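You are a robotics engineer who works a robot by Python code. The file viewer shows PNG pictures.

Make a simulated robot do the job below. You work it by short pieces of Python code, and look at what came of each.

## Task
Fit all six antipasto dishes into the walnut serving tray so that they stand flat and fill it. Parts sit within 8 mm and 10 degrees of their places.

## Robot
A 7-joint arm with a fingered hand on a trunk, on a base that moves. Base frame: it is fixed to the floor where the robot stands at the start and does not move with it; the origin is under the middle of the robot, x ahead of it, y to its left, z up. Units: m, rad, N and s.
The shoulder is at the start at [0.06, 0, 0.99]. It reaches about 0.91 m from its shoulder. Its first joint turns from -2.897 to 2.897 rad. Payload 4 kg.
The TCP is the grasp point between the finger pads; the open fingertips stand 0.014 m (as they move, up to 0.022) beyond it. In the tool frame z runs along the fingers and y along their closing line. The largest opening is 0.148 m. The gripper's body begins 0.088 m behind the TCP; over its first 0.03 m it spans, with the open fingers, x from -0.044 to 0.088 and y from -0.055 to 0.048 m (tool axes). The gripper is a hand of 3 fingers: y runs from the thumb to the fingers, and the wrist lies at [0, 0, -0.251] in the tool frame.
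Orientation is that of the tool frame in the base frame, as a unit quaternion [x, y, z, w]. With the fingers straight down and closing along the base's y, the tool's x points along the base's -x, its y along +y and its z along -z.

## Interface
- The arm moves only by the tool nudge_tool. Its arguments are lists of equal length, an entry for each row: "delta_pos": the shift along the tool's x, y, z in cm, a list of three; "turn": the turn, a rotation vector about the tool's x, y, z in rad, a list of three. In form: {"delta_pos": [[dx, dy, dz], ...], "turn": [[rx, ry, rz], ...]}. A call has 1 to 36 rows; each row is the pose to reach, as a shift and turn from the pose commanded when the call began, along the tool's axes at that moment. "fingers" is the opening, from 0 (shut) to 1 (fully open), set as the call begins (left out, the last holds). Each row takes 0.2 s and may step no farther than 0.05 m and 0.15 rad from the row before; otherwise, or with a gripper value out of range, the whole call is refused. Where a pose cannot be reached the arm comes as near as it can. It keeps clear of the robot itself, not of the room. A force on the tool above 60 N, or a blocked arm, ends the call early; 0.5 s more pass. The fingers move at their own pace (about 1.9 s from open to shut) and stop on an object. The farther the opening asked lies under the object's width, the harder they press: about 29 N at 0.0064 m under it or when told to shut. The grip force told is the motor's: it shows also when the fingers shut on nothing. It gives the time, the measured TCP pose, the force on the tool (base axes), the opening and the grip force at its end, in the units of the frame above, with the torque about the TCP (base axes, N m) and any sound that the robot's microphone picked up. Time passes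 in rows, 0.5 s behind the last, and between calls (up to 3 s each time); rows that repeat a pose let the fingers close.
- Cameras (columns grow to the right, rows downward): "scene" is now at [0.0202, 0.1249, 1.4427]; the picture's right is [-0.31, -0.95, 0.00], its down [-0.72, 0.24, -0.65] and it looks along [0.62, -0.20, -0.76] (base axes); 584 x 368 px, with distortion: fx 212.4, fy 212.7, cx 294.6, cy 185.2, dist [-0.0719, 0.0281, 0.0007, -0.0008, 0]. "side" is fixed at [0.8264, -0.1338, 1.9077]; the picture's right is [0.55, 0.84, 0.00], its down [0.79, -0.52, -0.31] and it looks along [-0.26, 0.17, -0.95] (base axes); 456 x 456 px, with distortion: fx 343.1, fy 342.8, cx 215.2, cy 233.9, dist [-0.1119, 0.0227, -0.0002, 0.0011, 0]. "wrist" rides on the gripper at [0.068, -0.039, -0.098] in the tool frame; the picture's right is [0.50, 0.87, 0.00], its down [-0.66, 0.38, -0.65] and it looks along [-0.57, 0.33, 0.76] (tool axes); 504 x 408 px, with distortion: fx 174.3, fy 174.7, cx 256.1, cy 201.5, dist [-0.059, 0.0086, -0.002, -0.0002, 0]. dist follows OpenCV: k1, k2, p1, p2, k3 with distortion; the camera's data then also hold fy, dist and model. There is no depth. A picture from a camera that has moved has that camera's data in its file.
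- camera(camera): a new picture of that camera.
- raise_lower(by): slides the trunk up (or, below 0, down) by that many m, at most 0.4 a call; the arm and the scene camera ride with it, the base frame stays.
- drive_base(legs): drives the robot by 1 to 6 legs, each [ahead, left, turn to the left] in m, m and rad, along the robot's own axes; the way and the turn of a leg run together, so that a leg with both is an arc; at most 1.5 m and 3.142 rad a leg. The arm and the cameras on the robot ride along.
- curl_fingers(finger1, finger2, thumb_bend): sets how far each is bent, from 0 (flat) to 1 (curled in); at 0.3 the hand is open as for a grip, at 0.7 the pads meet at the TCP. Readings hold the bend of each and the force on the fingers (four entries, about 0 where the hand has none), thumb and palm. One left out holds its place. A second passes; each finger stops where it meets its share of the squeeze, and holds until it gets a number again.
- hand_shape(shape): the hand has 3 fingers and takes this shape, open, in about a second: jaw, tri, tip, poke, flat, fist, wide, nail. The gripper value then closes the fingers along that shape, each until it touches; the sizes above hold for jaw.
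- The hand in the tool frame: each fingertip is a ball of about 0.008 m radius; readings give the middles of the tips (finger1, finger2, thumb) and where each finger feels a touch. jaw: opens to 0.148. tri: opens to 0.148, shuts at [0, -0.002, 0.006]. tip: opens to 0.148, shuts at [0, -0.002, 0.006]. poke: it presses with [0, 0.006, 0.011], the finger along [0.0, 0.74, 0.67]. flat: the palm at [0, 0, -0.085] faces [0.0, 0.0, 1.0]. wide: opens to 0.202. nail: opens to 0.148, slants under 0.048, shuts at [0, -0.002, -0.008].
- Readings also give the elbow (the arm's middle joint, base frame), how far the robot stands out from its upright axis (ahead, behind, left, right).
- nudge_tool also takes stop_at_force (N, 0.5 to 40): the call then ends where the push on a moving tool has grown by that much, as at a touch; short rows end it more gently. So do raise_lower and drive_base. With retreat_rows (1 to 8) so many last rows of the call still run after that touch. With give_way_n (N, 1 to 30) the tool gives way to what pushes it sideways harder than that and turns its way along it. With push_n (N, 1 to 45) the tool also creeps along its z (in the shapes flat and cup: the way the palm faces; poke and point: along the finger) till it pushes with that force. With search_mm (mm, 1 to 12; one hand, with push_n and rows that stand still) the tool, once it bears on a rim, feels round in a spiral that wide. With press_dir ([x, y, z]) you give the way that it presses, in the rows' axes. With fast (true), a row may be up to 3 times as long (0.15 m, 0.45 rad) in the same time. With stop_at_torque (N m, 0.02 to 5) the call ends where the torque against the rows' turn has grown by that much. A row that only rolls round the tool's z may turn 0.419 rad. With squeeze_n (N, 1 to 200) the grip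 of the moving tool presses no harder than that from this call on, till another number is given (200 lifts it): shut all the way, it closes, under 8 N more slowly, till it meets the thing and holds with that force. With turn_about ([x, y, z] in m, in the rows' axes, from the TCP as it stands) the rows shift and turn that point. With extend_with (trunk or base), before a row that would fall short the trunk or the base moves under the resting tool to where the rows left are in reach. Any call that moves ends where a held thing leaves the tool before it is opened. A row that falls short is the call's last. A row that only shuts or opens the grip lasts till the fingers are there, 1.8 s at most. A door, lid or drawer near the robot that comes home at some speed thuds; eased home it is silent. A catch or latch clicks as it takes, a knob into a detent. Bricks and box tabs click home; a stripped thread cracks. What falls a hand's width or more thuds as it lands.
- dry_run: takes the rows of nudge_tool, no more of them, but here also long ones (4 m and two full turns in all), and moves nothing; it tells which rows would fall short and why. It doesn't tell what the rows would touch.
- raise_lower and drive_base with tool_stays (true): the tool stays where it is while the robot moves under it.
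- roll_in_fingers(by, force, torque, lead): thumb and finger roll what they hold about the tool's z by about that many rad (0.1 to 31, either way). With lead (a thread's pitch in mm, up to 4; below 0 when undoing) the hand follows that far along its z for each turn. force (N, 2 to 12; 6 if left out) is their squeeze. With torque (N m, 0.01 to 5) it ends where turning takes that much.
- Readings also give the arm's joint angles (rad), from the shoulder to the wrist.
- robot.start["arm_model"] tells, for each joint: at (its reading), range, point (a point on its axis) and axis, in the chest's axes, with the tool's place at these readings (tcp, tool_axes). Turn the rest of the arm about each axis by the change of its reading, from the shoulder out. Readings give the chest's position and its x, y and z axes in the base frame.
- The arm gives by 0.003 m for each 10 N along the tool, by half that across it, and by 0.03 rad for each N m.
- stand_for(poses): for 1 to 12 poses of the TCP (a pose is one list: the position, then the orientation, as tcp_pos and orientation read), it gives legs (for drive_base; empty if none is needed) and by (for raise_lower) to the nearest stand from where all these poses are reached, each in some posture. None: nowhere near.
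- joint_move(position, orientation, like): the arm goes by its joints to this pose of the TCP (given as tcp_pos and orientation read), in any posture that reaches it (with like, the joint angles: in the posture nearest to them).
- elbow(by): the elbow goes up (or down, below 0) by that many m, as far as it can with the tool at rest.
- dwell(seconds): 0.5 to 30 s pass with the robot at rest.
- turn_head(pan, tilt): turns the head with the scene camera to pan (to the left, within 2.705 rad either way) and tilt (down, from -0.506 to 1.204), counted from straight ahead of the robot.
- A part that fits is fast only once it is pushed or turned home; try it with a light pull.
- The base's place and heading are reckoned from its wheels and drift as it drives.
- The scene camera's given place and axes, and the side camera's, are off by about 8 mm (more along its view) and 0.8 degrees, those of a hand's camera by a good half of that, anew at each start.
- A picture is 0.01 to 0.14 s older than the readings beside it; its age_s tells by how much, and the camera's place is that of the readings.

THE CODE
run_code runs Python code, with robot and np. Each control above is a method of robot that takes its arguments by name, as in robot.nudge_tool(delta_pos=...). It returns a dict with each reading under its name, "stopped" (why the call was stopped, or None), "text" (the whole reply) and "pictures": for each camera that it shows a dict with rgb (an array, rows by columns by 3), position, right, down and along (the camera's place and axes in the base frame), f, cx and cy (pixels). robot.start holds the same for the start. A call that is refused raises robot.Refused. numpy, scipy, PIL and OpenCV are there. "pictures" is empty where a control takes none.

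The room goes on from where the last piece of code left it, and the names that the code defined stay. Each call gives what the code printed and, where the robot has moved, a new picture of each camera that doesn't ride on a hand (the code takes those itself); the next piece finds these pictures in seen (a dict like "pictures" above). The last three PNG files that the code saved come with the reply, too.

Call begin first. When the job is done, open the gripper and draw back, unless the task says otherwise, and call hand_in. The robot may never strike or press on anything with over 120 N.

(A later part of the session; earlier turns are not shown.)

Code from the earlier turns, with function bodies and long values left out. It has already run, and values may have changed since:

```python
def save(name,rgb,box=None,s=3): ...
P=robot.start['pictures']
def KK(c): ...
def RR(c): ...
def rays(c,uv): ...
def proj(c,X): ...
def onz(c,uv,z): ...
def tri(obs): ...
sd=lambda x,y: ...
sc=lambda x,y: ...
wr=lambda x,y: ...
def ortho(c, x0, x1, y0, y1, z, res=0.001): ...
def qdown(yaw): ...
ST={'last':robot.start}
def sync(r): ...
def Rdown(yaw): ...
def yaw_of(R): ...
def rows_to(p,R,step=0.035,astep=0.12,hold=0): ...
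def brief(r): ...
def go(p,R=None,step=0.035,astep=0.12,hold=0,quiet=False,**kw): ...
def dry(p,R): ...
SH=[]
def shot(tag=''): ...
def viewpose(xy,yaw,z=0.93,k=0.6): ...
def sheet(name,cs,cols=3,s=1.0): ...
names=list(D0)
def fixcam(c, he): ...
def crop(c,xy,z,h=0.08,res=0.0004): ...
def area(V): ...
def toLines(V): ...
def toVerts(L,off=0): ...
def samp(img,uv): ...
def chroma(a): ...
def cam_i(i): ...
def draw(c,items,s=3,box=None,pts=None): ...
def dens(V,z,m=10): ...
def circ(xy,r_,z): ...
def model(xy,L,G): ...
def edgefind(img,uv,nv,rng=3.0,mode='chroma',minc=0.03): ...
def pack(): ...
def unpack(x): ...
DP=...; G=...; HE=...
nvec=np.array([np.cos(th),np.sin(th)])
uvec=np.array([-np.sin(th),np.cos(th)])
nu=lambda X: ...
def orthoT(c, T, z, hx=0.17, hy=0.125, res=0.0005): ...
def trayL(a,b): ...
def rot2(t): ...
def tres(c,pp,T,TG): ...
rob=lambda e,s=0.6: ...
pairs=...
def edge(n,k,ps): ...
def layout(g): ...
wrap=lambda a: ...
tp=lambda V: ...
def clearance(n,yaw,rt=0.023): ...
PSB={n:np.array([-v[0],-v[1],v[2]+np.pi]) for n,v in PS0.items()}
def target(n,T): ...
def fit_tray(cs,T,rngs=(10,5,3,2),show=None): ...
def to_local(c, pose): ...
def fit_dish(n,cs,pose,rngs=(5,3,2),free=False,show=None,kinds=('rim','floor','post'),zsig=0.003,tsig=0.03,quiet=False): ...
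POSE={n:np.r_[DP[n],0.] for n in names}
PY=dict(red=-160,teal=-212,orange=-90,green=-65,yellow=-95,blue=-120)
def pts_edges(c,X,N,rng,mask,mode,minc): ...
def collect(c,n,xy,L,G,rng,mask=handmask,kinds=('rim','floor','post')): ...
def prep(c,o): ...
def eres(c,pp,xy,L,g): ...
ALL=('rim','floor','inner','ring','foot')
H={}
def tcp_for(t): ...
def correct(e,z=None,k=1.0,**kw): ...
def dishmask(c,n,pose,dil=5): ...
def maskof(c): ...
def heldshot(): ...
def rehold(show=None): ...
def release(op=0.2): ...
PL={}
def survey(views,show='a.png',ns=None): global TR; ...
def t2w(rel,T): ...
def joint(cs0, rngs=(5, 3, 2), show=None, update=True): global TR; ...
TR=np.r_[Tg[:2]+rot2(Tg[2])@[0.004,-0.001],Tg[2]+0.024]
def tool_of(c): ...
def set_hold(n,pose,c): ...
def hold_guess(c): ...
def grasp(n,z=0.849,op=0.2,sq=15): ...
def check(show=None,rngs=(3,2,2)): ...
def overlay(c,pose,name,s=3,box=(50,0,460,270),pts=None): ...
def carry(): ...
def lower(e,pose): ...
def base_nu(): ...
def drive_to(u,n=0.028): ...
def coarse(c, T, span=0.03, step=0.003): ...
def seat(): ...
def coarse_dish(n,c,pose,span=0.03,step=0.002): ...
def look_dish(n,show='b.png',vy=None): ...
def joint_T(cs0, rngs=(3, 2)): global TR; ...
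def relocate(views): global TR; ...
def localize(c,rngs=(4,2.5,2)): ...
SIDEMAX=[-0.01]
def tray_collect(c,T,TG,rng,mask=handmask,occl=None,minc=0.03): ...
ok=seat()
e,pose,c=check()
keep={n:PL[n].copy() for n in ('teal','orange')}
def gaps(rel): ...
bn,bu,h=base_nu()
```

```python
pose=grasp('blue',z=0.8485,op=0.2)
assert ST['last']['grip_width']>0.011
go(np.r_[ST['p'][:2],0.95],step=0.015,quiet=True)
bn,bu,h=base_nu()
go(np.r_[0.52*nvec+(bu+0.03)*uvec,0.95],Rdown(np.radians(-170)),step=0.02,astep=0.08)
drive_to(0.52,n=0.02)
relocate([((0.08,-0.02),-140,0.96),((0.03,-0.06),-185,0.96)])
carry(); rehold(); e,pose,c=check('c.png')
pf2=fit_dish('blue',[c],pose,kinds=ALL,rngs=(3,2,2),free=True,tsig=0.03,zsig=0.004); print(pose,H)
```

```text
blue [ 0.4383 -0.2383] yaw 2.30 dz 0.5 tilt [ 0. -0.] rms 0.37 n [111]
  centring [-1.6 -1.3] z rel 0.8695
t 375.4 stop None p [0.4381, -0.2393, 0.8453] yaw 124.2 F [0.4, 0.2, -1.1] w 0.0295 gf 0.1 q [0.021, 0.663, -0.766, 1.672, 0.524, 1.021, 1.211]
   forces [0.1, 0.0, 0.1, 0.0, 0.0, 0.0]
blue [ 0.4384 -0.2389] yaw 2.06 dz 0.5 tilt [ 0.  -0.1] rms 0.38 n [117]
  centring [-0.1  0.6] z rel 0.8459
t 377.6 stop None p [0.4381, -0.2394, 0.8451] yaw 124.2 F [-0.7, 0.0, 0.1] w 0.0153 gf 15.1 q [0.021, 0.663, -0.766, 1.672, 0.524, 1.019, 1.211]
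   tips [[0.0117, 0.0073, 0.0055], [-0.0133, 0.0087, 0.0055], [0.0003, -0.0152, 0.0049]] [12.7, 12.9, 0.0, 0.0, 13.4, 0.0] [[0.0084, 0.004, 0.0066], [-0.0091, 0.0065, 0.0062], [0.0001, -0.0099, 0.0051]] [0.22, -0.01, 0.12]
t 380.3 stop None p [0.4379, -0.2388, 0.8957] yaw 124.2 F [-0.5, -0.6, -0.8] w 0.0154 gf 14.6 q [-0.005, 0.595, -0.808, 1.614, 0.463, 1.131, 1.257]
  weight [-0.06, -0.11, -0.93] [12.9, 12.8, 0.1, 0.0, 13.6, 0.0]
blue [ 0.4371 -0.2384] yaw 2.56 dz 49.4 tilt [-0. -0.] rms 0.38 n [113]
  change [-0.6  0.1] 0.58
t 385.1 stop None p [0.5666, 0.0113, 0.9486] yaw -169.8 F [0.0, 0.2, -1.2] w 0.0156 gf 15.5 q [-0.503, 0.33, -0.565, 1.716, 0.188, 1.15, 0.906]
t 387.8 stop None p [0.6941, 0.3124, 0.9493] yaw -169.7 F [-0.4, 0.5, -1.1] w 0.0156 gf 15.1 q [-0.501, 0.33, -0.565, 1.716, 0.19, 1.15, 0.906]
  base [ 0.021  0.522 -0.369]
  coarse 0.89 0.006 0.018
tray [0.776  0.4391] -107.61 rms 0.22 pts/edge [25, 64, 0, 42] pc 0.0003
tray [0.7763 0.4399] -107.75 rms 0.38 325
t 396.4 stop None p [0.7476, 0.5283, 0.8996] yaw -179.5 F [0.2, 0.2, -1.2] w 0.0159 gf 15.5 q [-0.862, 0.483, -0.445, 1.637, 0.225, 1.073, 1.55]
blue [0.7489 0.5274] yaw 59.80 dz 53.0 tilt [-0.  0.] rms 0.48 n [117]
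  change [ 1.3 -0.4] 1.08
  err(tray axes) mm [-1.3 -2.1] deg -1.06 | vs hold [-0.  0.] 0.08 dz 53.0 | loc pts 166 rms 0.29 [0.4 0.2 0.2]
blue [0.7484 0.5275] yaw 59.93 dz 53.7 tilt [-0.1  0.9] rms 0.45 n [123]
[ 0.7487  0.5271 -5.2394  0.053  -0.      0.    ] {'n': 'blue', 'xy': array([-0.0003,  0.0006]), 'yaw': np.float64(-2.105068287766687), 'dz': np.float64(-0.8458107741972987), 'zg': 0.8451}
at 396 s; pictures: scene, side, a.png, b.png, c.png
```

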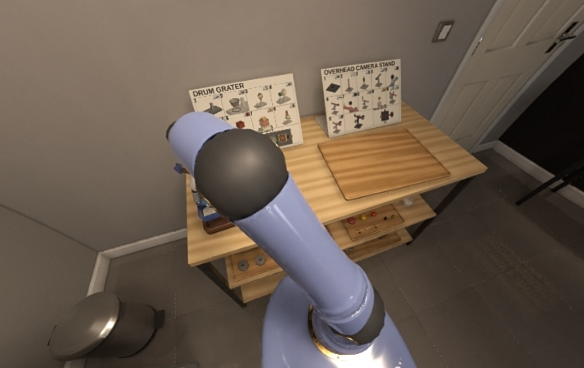

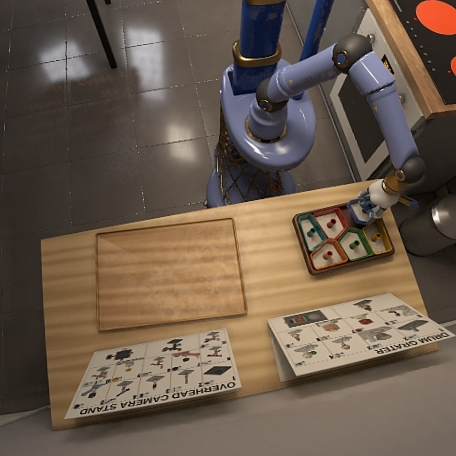

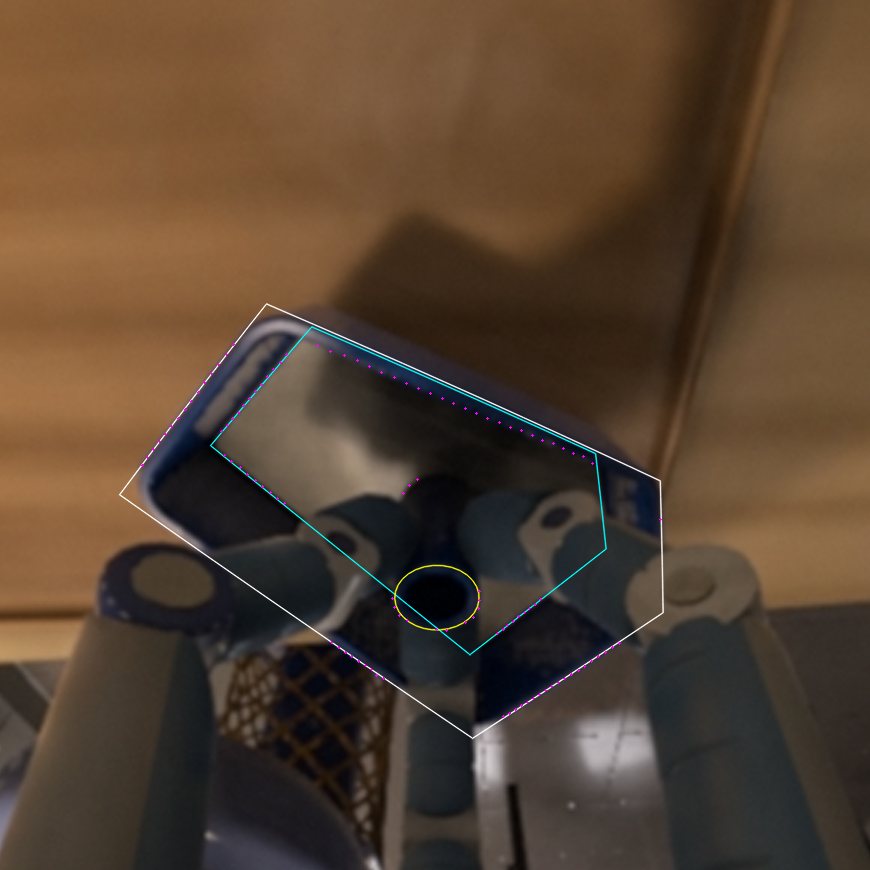

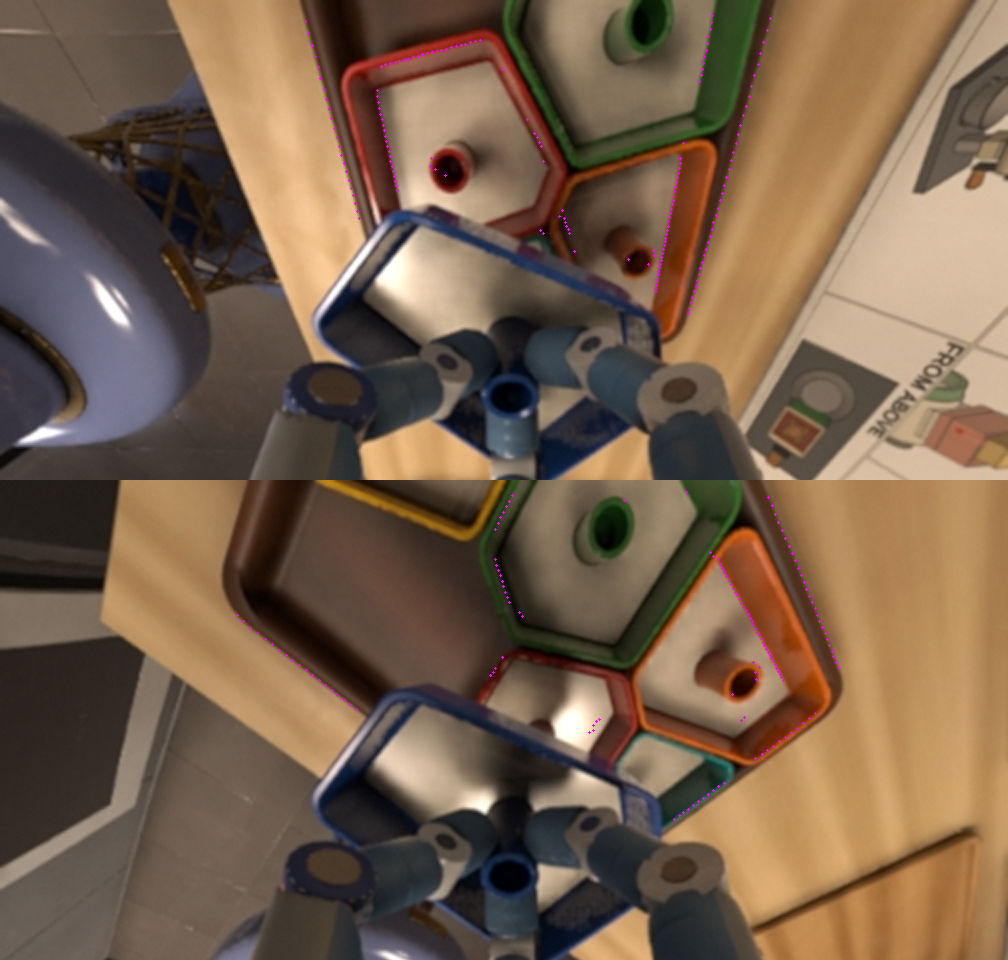

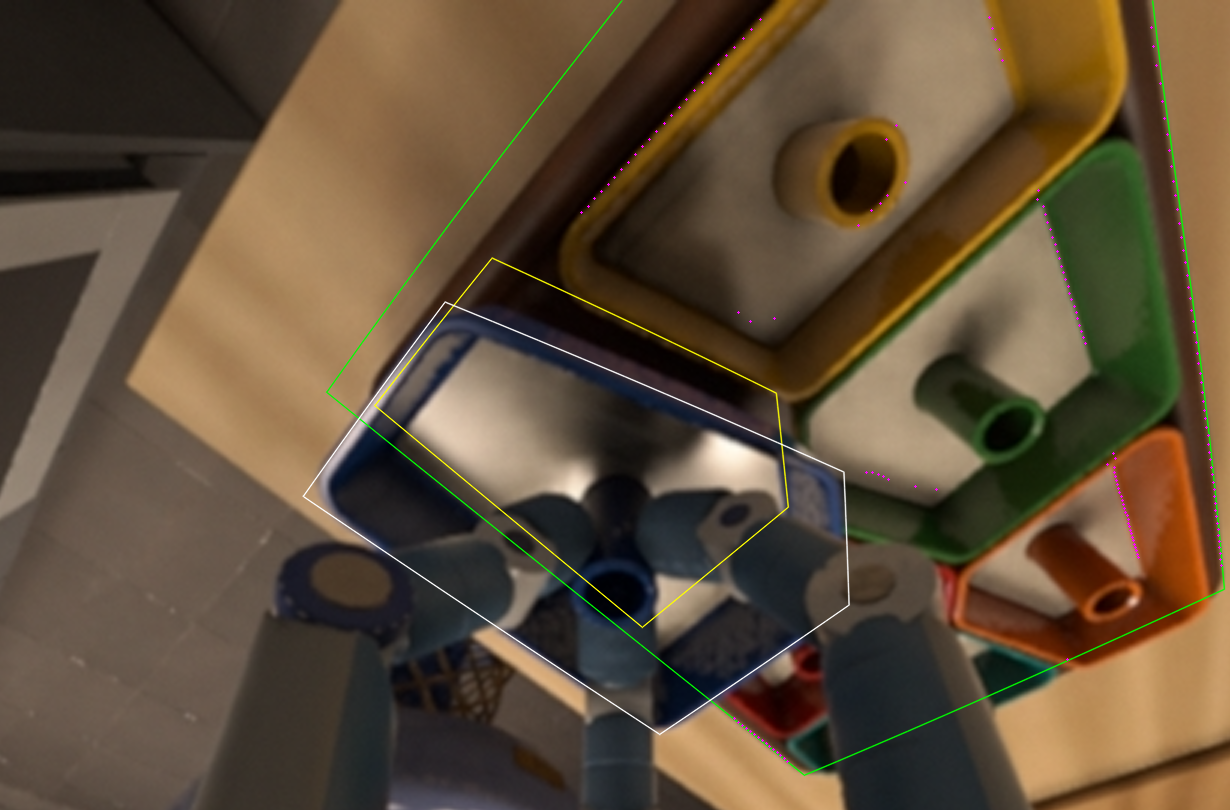

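```python
cs=[c_ for c_ in SH[-5:] if c_['tag']=='tray']; print(len(cs))
cl=dict(SH[-1]); cl['occl']=dishmask(cl,'blue',hold_guess(cl)); c0=fixcam(cl,HE)
ds=[]
for n,uv in dict(yellow=(338,56.3),green=(385.7,142.3),orange=(421,199.7)).items():
    d=onz(c0,[uv],G['zp'])[0,:2]-t2w(PL[n],TR)[:2]; ds.append(d); print(n,rot2(-TR[2])@d*1000)
TR[:2]+=np.mean(ds,0)
joint_T(cs+[cl],rngs=(3,2,2))
e,pose,c=check('c.png')
```

```text
2
yellow [7.5102 0.4117]
green [7.3854 0.4312]
orange [9.0854 0.8491]
tray [0.7738 0.4326] -107.73 rms 0.32 811
  err(tray axes) mm [ 6.8 -2.6] deg -1.03 | vs hold [-0.  0.] 0.06 dz 52.3 | loc pts 294 rms 0.31 [ 0.5 -0.5  0.4]
at 396 s; pictures: b.png, c.png
```

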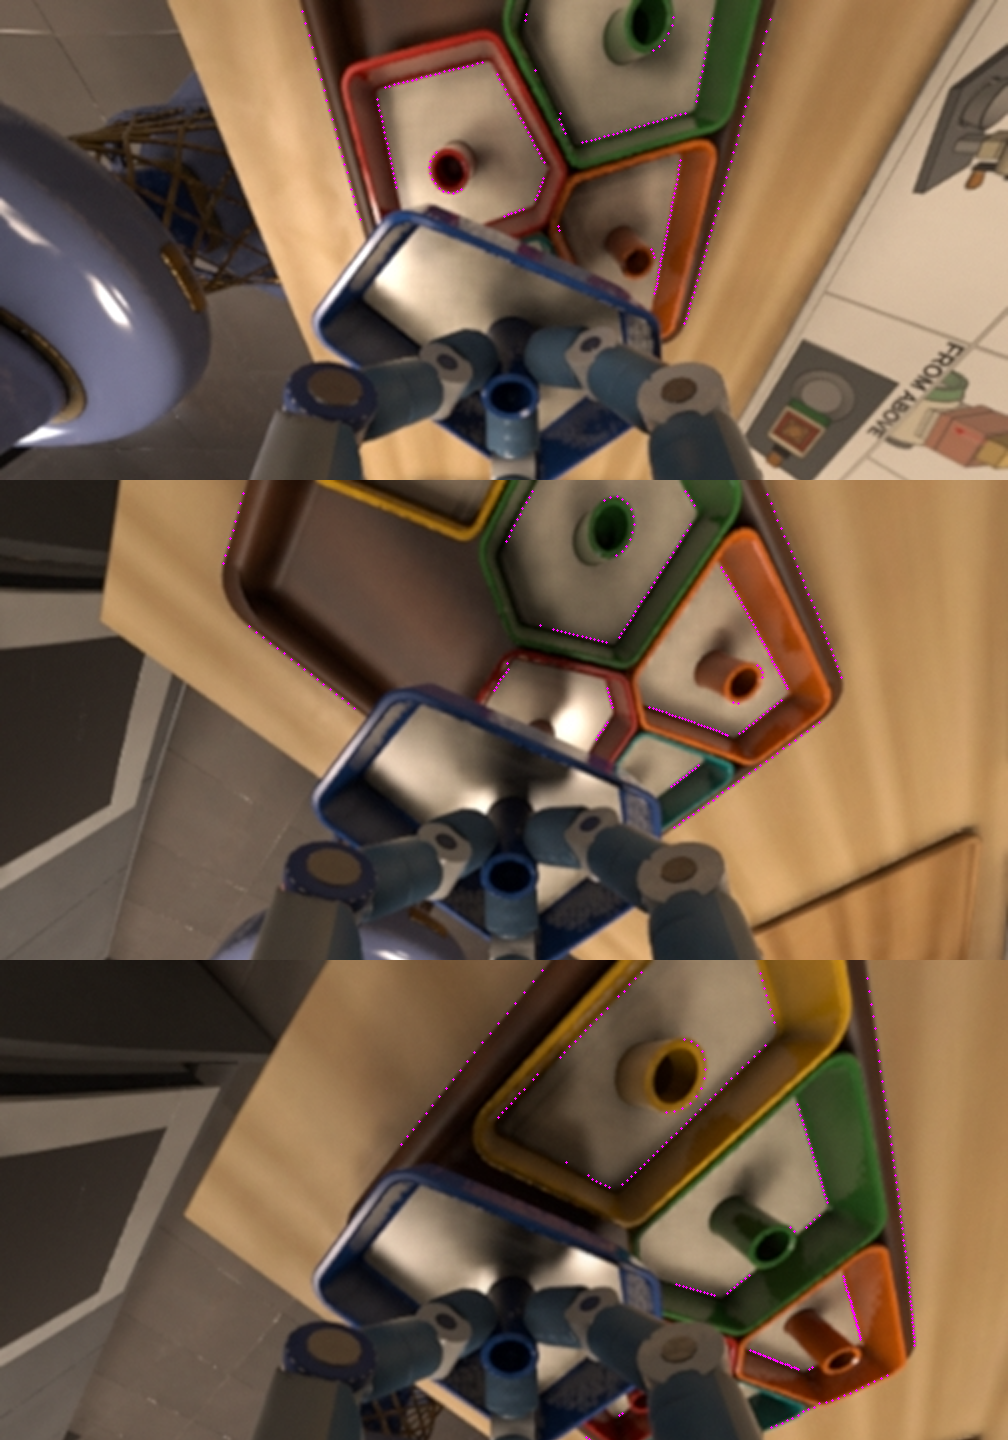

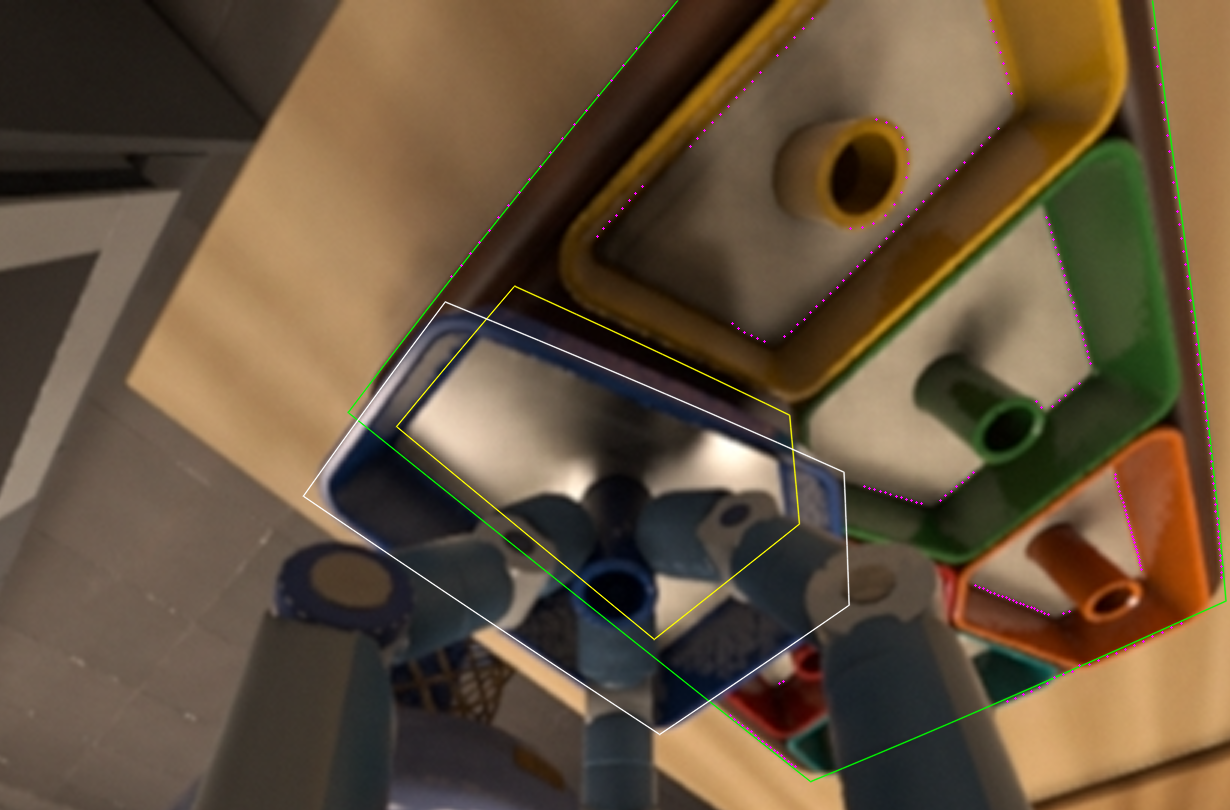

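```python
r=correct(e,z=ST['p'][2]-0.008,step=0.003,hold=3,stop_at_force=3)
rehold(); e,pose,c=check()
assert np.linalg.norm(e[:2])<0.003
lower(e,pose)
```

```text
t 398.0 stop None p [0.7425, 0.5225, 0.8896] yaw 179.4 F [0.6, -0.9, -1.7] w 0.0158 gf 15.5 q [-0.86, 0.478, -0.449, 1.674, 0.227, 1.044, 1.553]
blue [0.7434 0.5224] yaw 58.71 dz 44.3 tilt [-0.  0.] rms 0.47 n [117]
  change [-0.  -0.1] -0.02
  err(tray axes) mm [0.3 1.1] deg 0.07 | vs hold [-0.  0.] -0.03 dz 44.4 | loc pts 291 rms 0.30 [ 0.3 -0.1 -0.2]
  F [0.39, -0.15, -1.23] None
  err(tray axes) mm [-0.2  0.6] deg 0.03 | vs hold [-0.   0.1] 0.02 dz 20.6 | loc pts 288 rms 0.30 [0.8 0.6 0.3]
  F [0.29, -0.13, -1.36] None
  err(tray axes) mm [-0.6  0.8] deg -0.13 | vs hold [-0.2  0.2] 0.09 dz 5.5 | loc pts 216 rms 0.31 [ 0.1 -1.  -0.1]
!! short/stopped 0.0025 0.005 time: 404.6
tcp_pos: [0.744, 0.5231, 0.8465]
orientation: [1.0, -0.005, 0.001, 0.002]
force: [-0.5, -0.3, 1.2]
moment: [0.03, 0.0, -0.03]
grip_width: 0.016
gripper_force: 15.5
shape: tri
bend: [0.67, 0.67, 0.65]
finger forces: [13.0, 13.9, 0.0, 0.1, 14.9, 0.1]
fingertips: [[0.0122, 0.0062, 0.0045], [-0.013, 0.0073, 0.0049], [0.0001, -0.0152, 0.0054]]
touch: [[0.0079, 0.0037, 0.0045], [-0.0084, 0.0
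t 405.1 stop None p [0.744, 0.523, 0.8465] yaw 179.4 F [1.0, -0.7, 0.4] w 0.016 gf 15.3 q [-0.84, 0.541, -0.422, 1.723, 0.262, 0.934, 1.527]
  F [0.36, -0.18, 0.59] [0.03, -0.03, -0.03] z at pick 0.8451
  err(tray axes) mm [0.9 1. ] deg -0.03 | vs hold [-0.5  0.6] 0.06 dz -0.3 | loc pts 213 rms 0.30 [-0.3  0.2 -0.1]
at 405 s; pictures: scene, side, a.png
```

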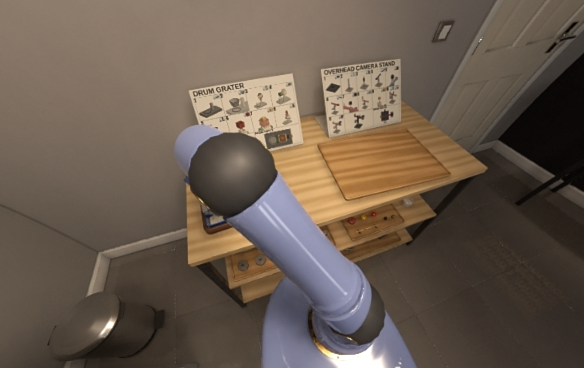

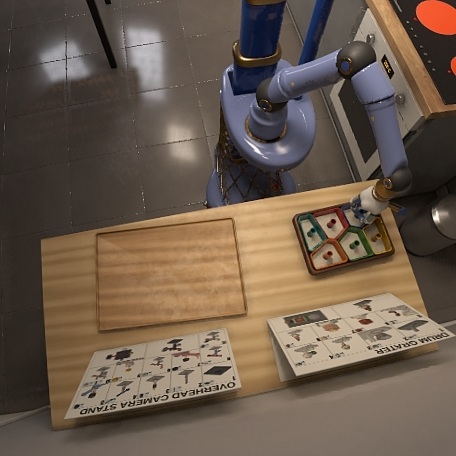

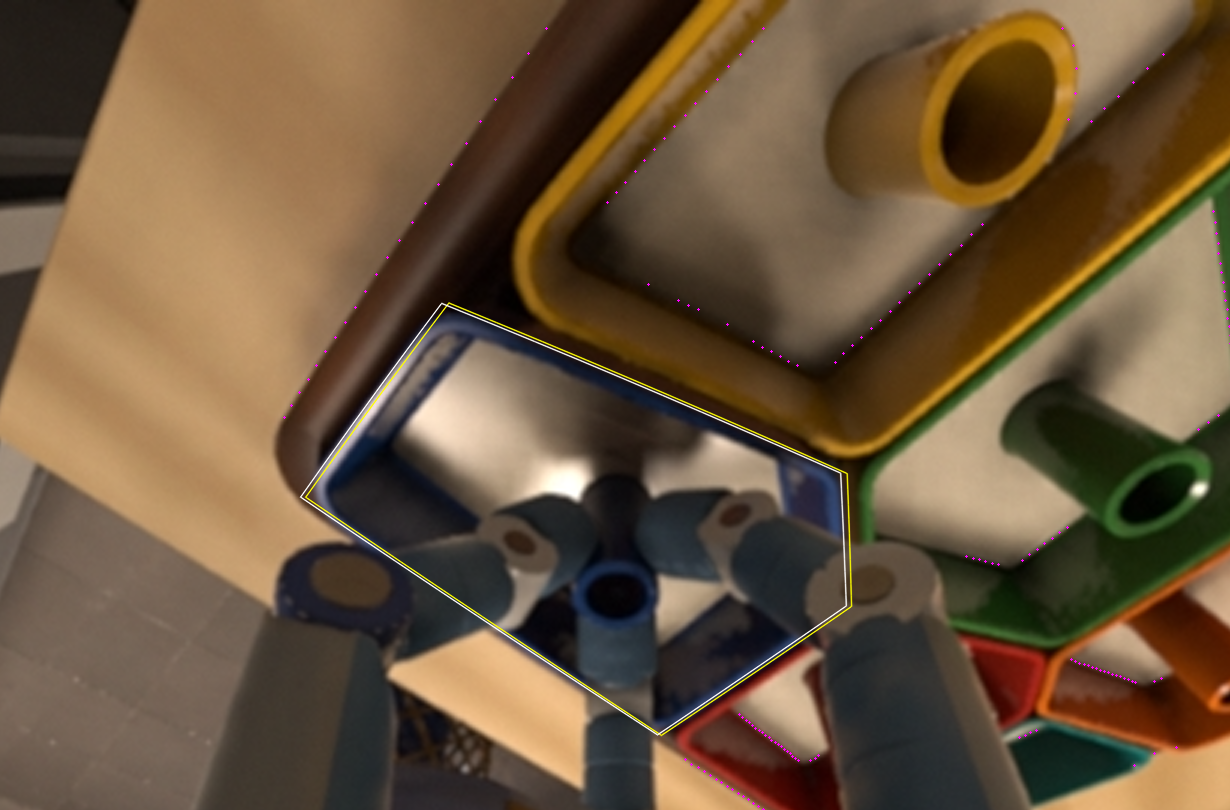

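```python
release(0.2); PL['blue']=PSB['blue']+[-0.0009,-0.001,0]
FV=[]
for xy,y,z in [((-0.03,-0.06),-185,0.94),((-0.04,0.02),-130,0.94),((-0.075,0.03),-65,0.94),((0.0,0.05),-65,0.94),((0.09,0.04),-70,0.94),((0.12,0.02),-135,0.94),((0.07,-0.06),-190,0.94)]:
    p=np.r_[TR[:2]+rot2(TR[2])@np.array(xy),z]; R=Rdown(np.radians(y)); t=dry(p,R); assert t.startswith('every row'),t
    r=go(p,R,hold=3,quiet=True); assert r['ok']; FV.append(shot('final'))
joint_T(FV)
CC=[fixcam(c,localize(c)[0]) for c in FV]
for n in names:
    w=t2w(PL[n],TR); near=[c for c in CC if np.linalg.norm(np.array(c['position'][:2])-w[:2])<0.125]
    ps=fit_dish(n,near,w,rngs=(3,2),free=True,zsig=0.005,tsig=0.05,kinds=('floor','post','foot'),quiet=True); t=target(n,TR)
    print(n,len(near),'views: off mm',(rot2(-TR[2])@(ps[:2]-t[:2])*1000).round(1),'deg %.1f'%np.degrees(wrap(ps[2]-t[2])),'dz mm %.1f'%(ps[3]*1000),'tilt deg',np.degrees(ps[4:]).round(1))
sheet('a.png',[{'rgb':np.asarray(c['rgb'])[:240]} for c in FV[:6]],cols=2,s=1.5)
```

```text
rel 0.0303 [0.0, 0.1, 0.0, 0.1, 0.0, 0.1] [0.13, -0.23, 0.46]
tray [0.774  0.4329] -107.65 rms 0.32 3004
blue 5 views: off mm [-1.  -1.3] deg 0.2 dz mm 0.8 tilt deg [-0.2 -0.1]
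teal 3 views: off mm [-1.   0.7] deg -0.7 dz mm 0.9 tilt deg [0.3 0.6]
red 5 views: off mm [0.3 0.6] deg 0.5 dz mm 0.8 tilt deg [-0.   0.1]
green 7 views: off mm [0.2 0.1] deg 0.6 dz mm 1.0 tilt deg [-0.1 -0.2]
yellow 4 views: off mm [1.4 0.6] deg -0.2 dz mm 0.5 tilt deg [-0.   0.1]
orange 3 views: off mm [ 0.6 -0.4] deg 1.1 dz mm 1.1 tilt deg [0.1 0.2]
at 424 s; pictures: scene, side, a.png
```

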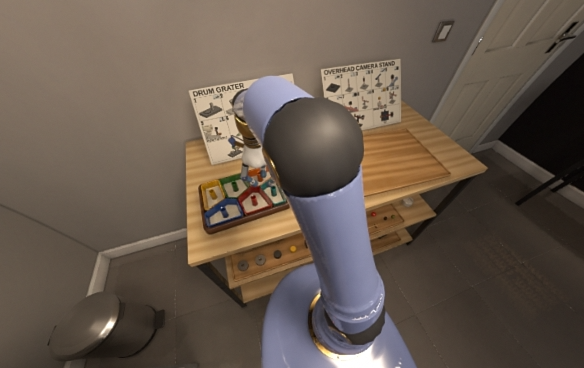

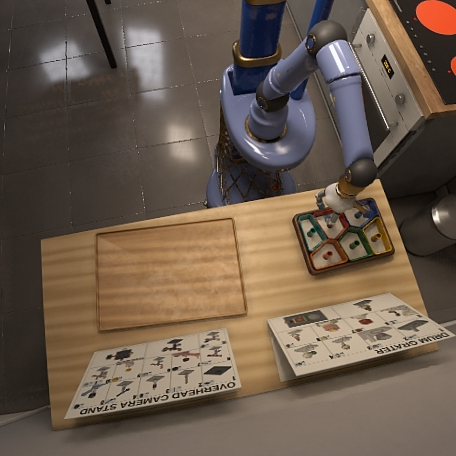

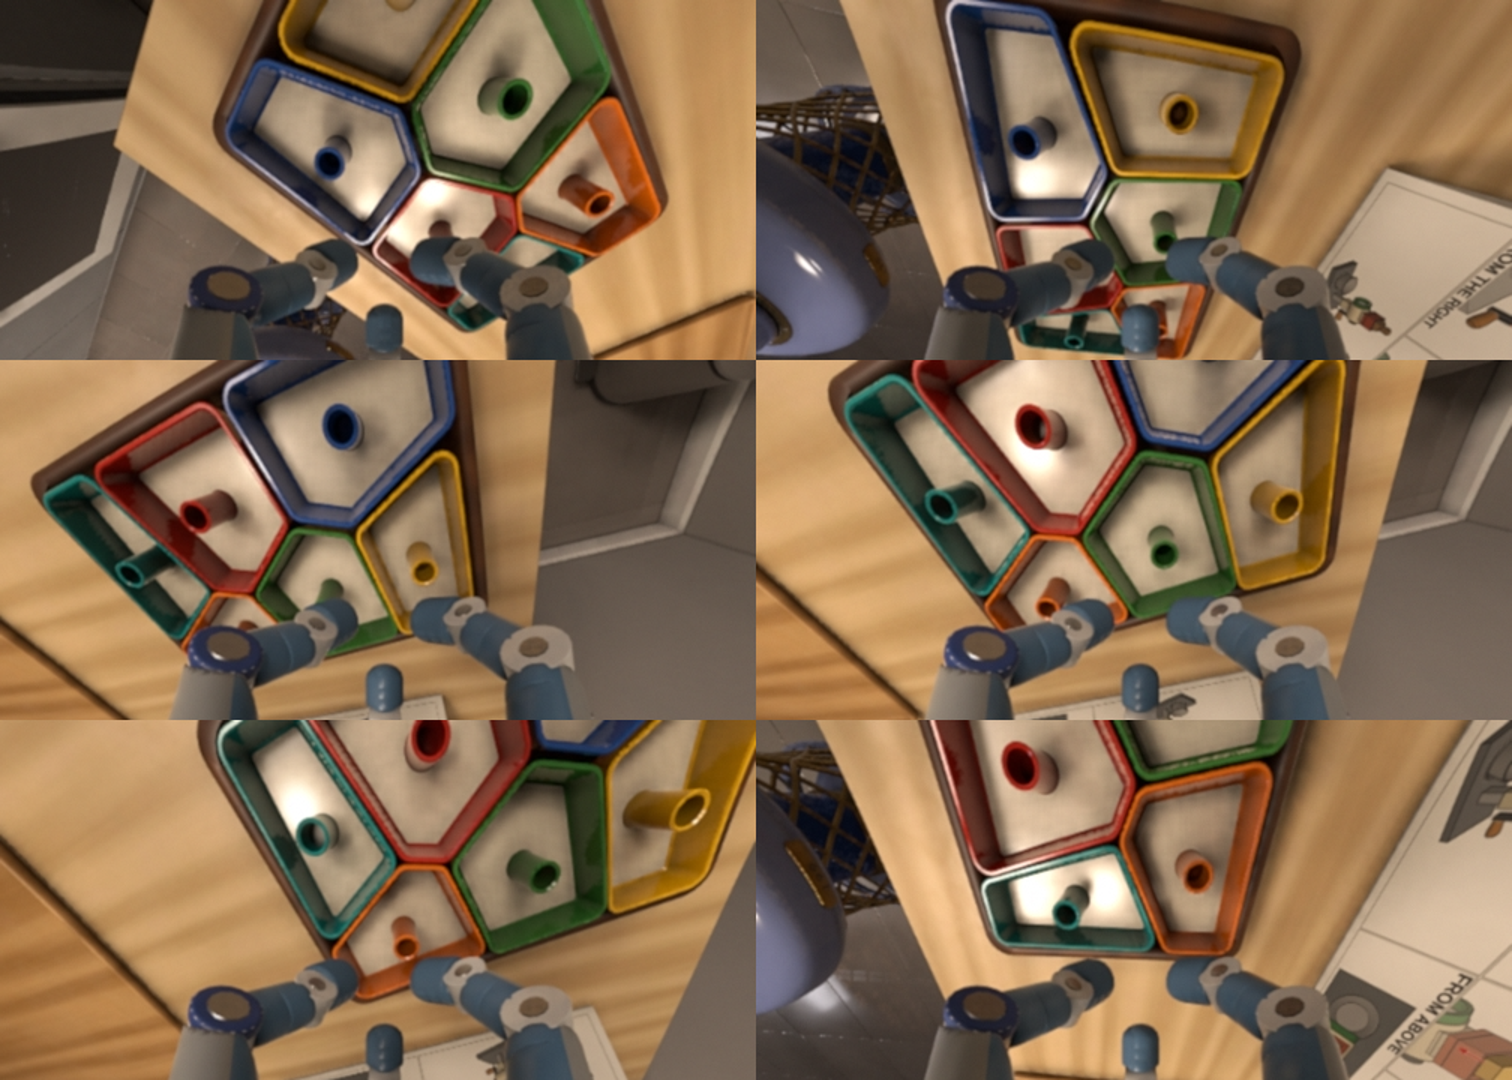

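```python
go(np.r_[ST['p'][:2],1.05],Rdown(np.radians(-150)))
bn,bu,h=base_nu()
go(np.r_[0.42*nvec+(bu-0.15)*uvec,1.10],Rdown(np.radians(-120)),hold=6,fingers=1.0)
r=robot.dwell(seconds=2); brief(r)
S2=robot.camera(camera='side')['pictures']['side']
a=np.asarray(P['side']['rgb'])[170:440]; b=np.asarray(S2['rgb'])[170:440]
save('a.png',np.vstack([a,b]),None,2.4)
save('b.png',S2['rgb'],(280,185,410,290),8)
```

```text
t 425.3 stop None p [0.6952, 0.3827, 1.0489] yaw -150.1 F [0.0, -0.7, 0.1] w 0.0303 gf 0.0 q [-0.538, 0.202, -0.396, 1.538, 0.082, 1.415, 0.817]
t 428.1 stop None p [0.5299, 0.1826, 1.1016] yaw -120.2 F [-0.7, 0.1, -0.5] w 0.1476 gf 0.0 q [-0.155, 0.037, -0.621, 1.571, 0.023, 1.543, -0.309]
t 430.1 stop None p [0.5299, 0.1827, 1.1016] yaw -120.2 F [0.2, -0.5, 0.3] w 0.1476 gf 0.1 q [-0.155, 0.037, -0.621, 1.571, 0.023, 1.543, -0.309]
at 430 s; pictures: scene, side, a.png, b.png
```

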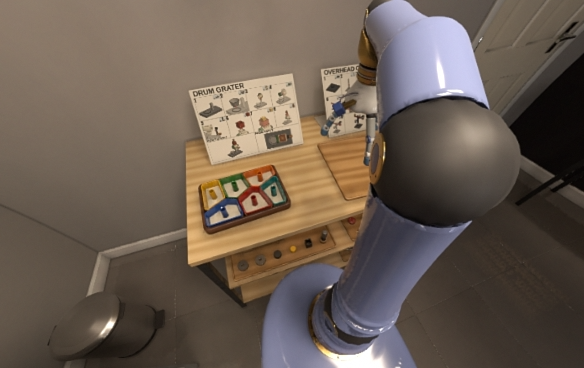

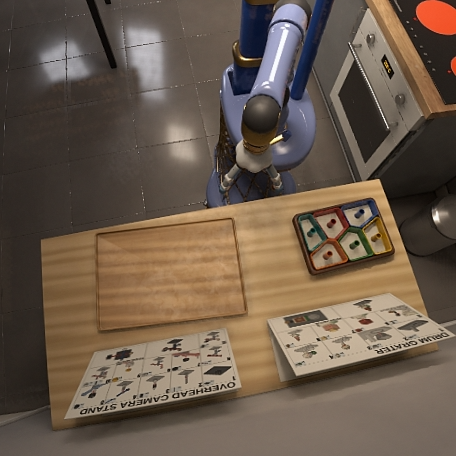

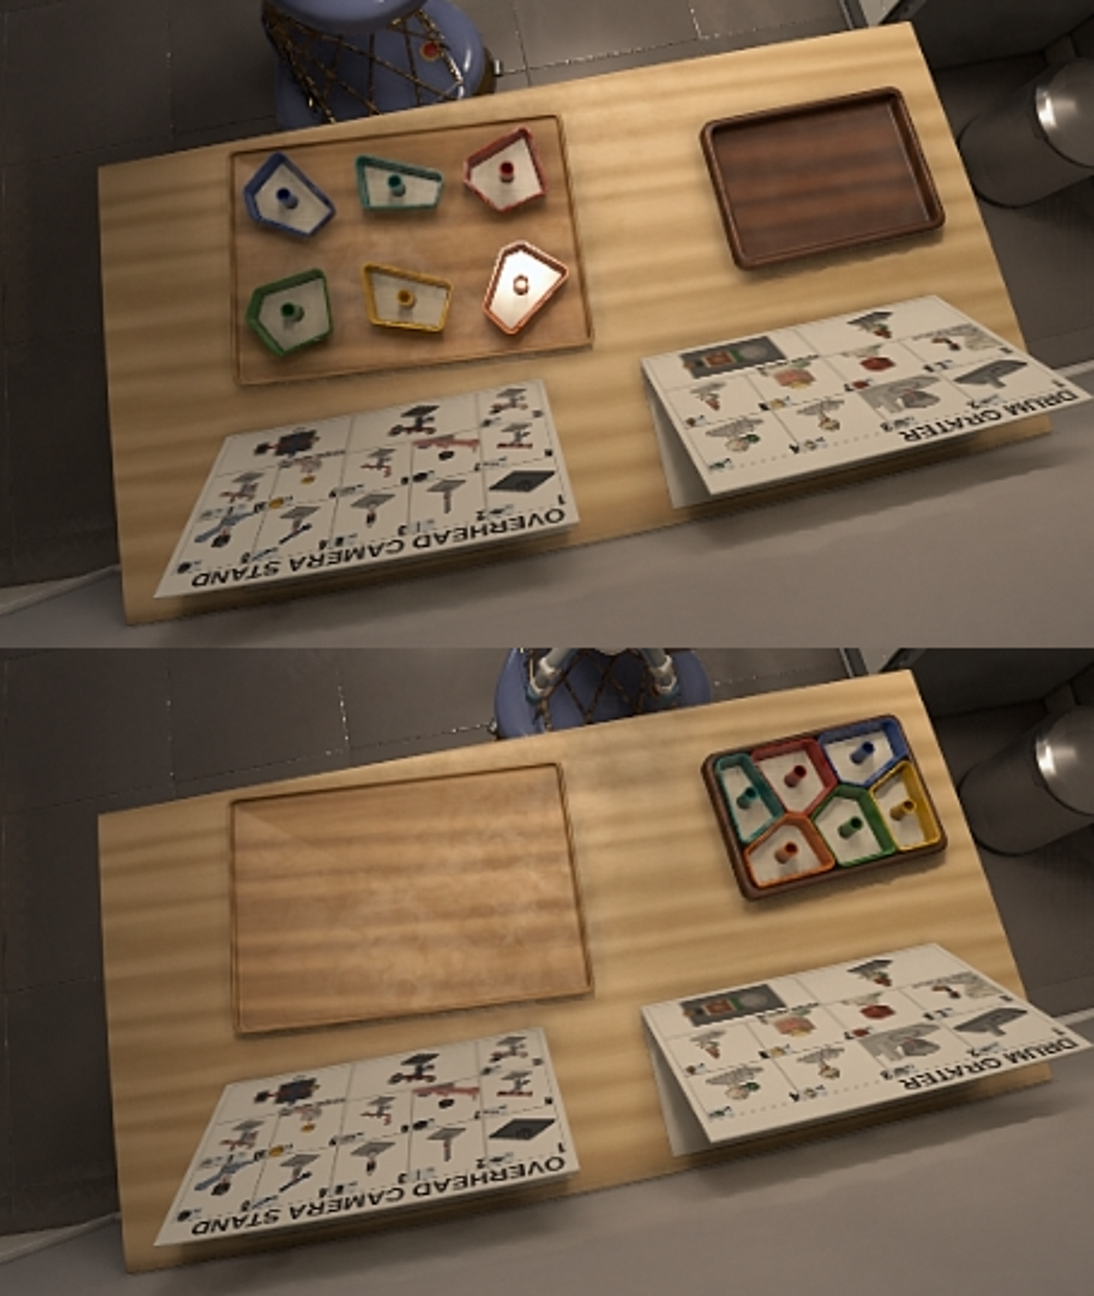

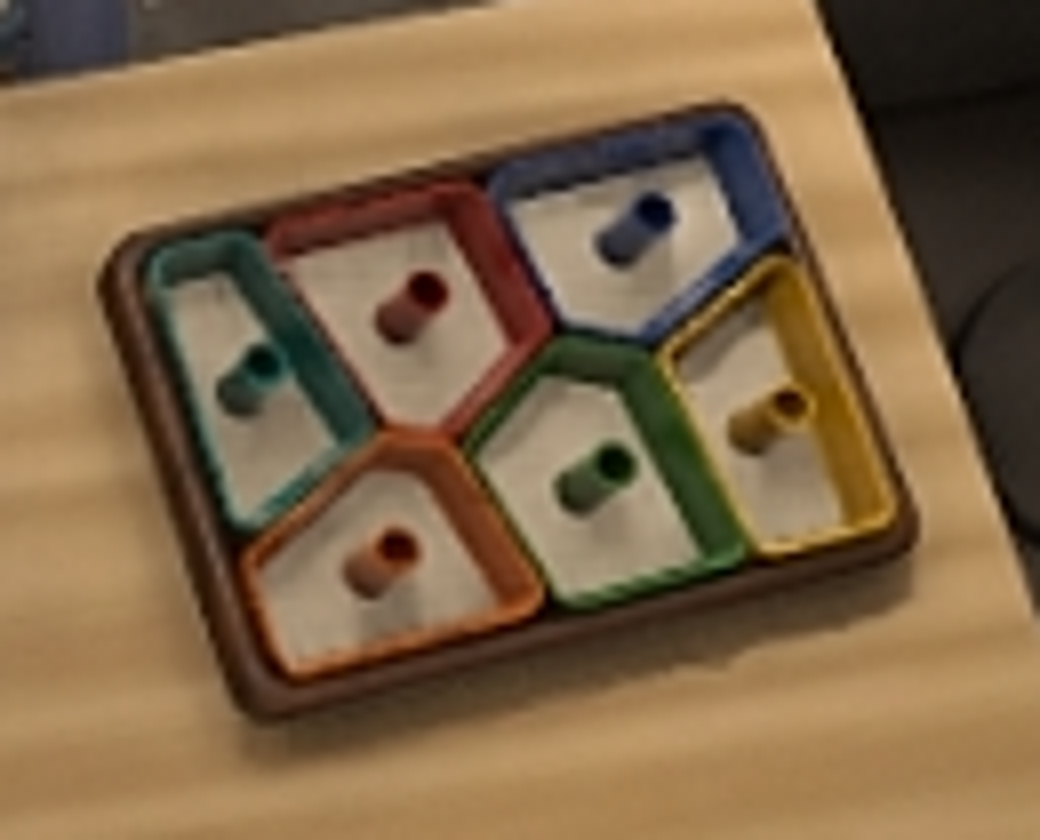

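Request:
hand_in()

```text
Handed in.
```

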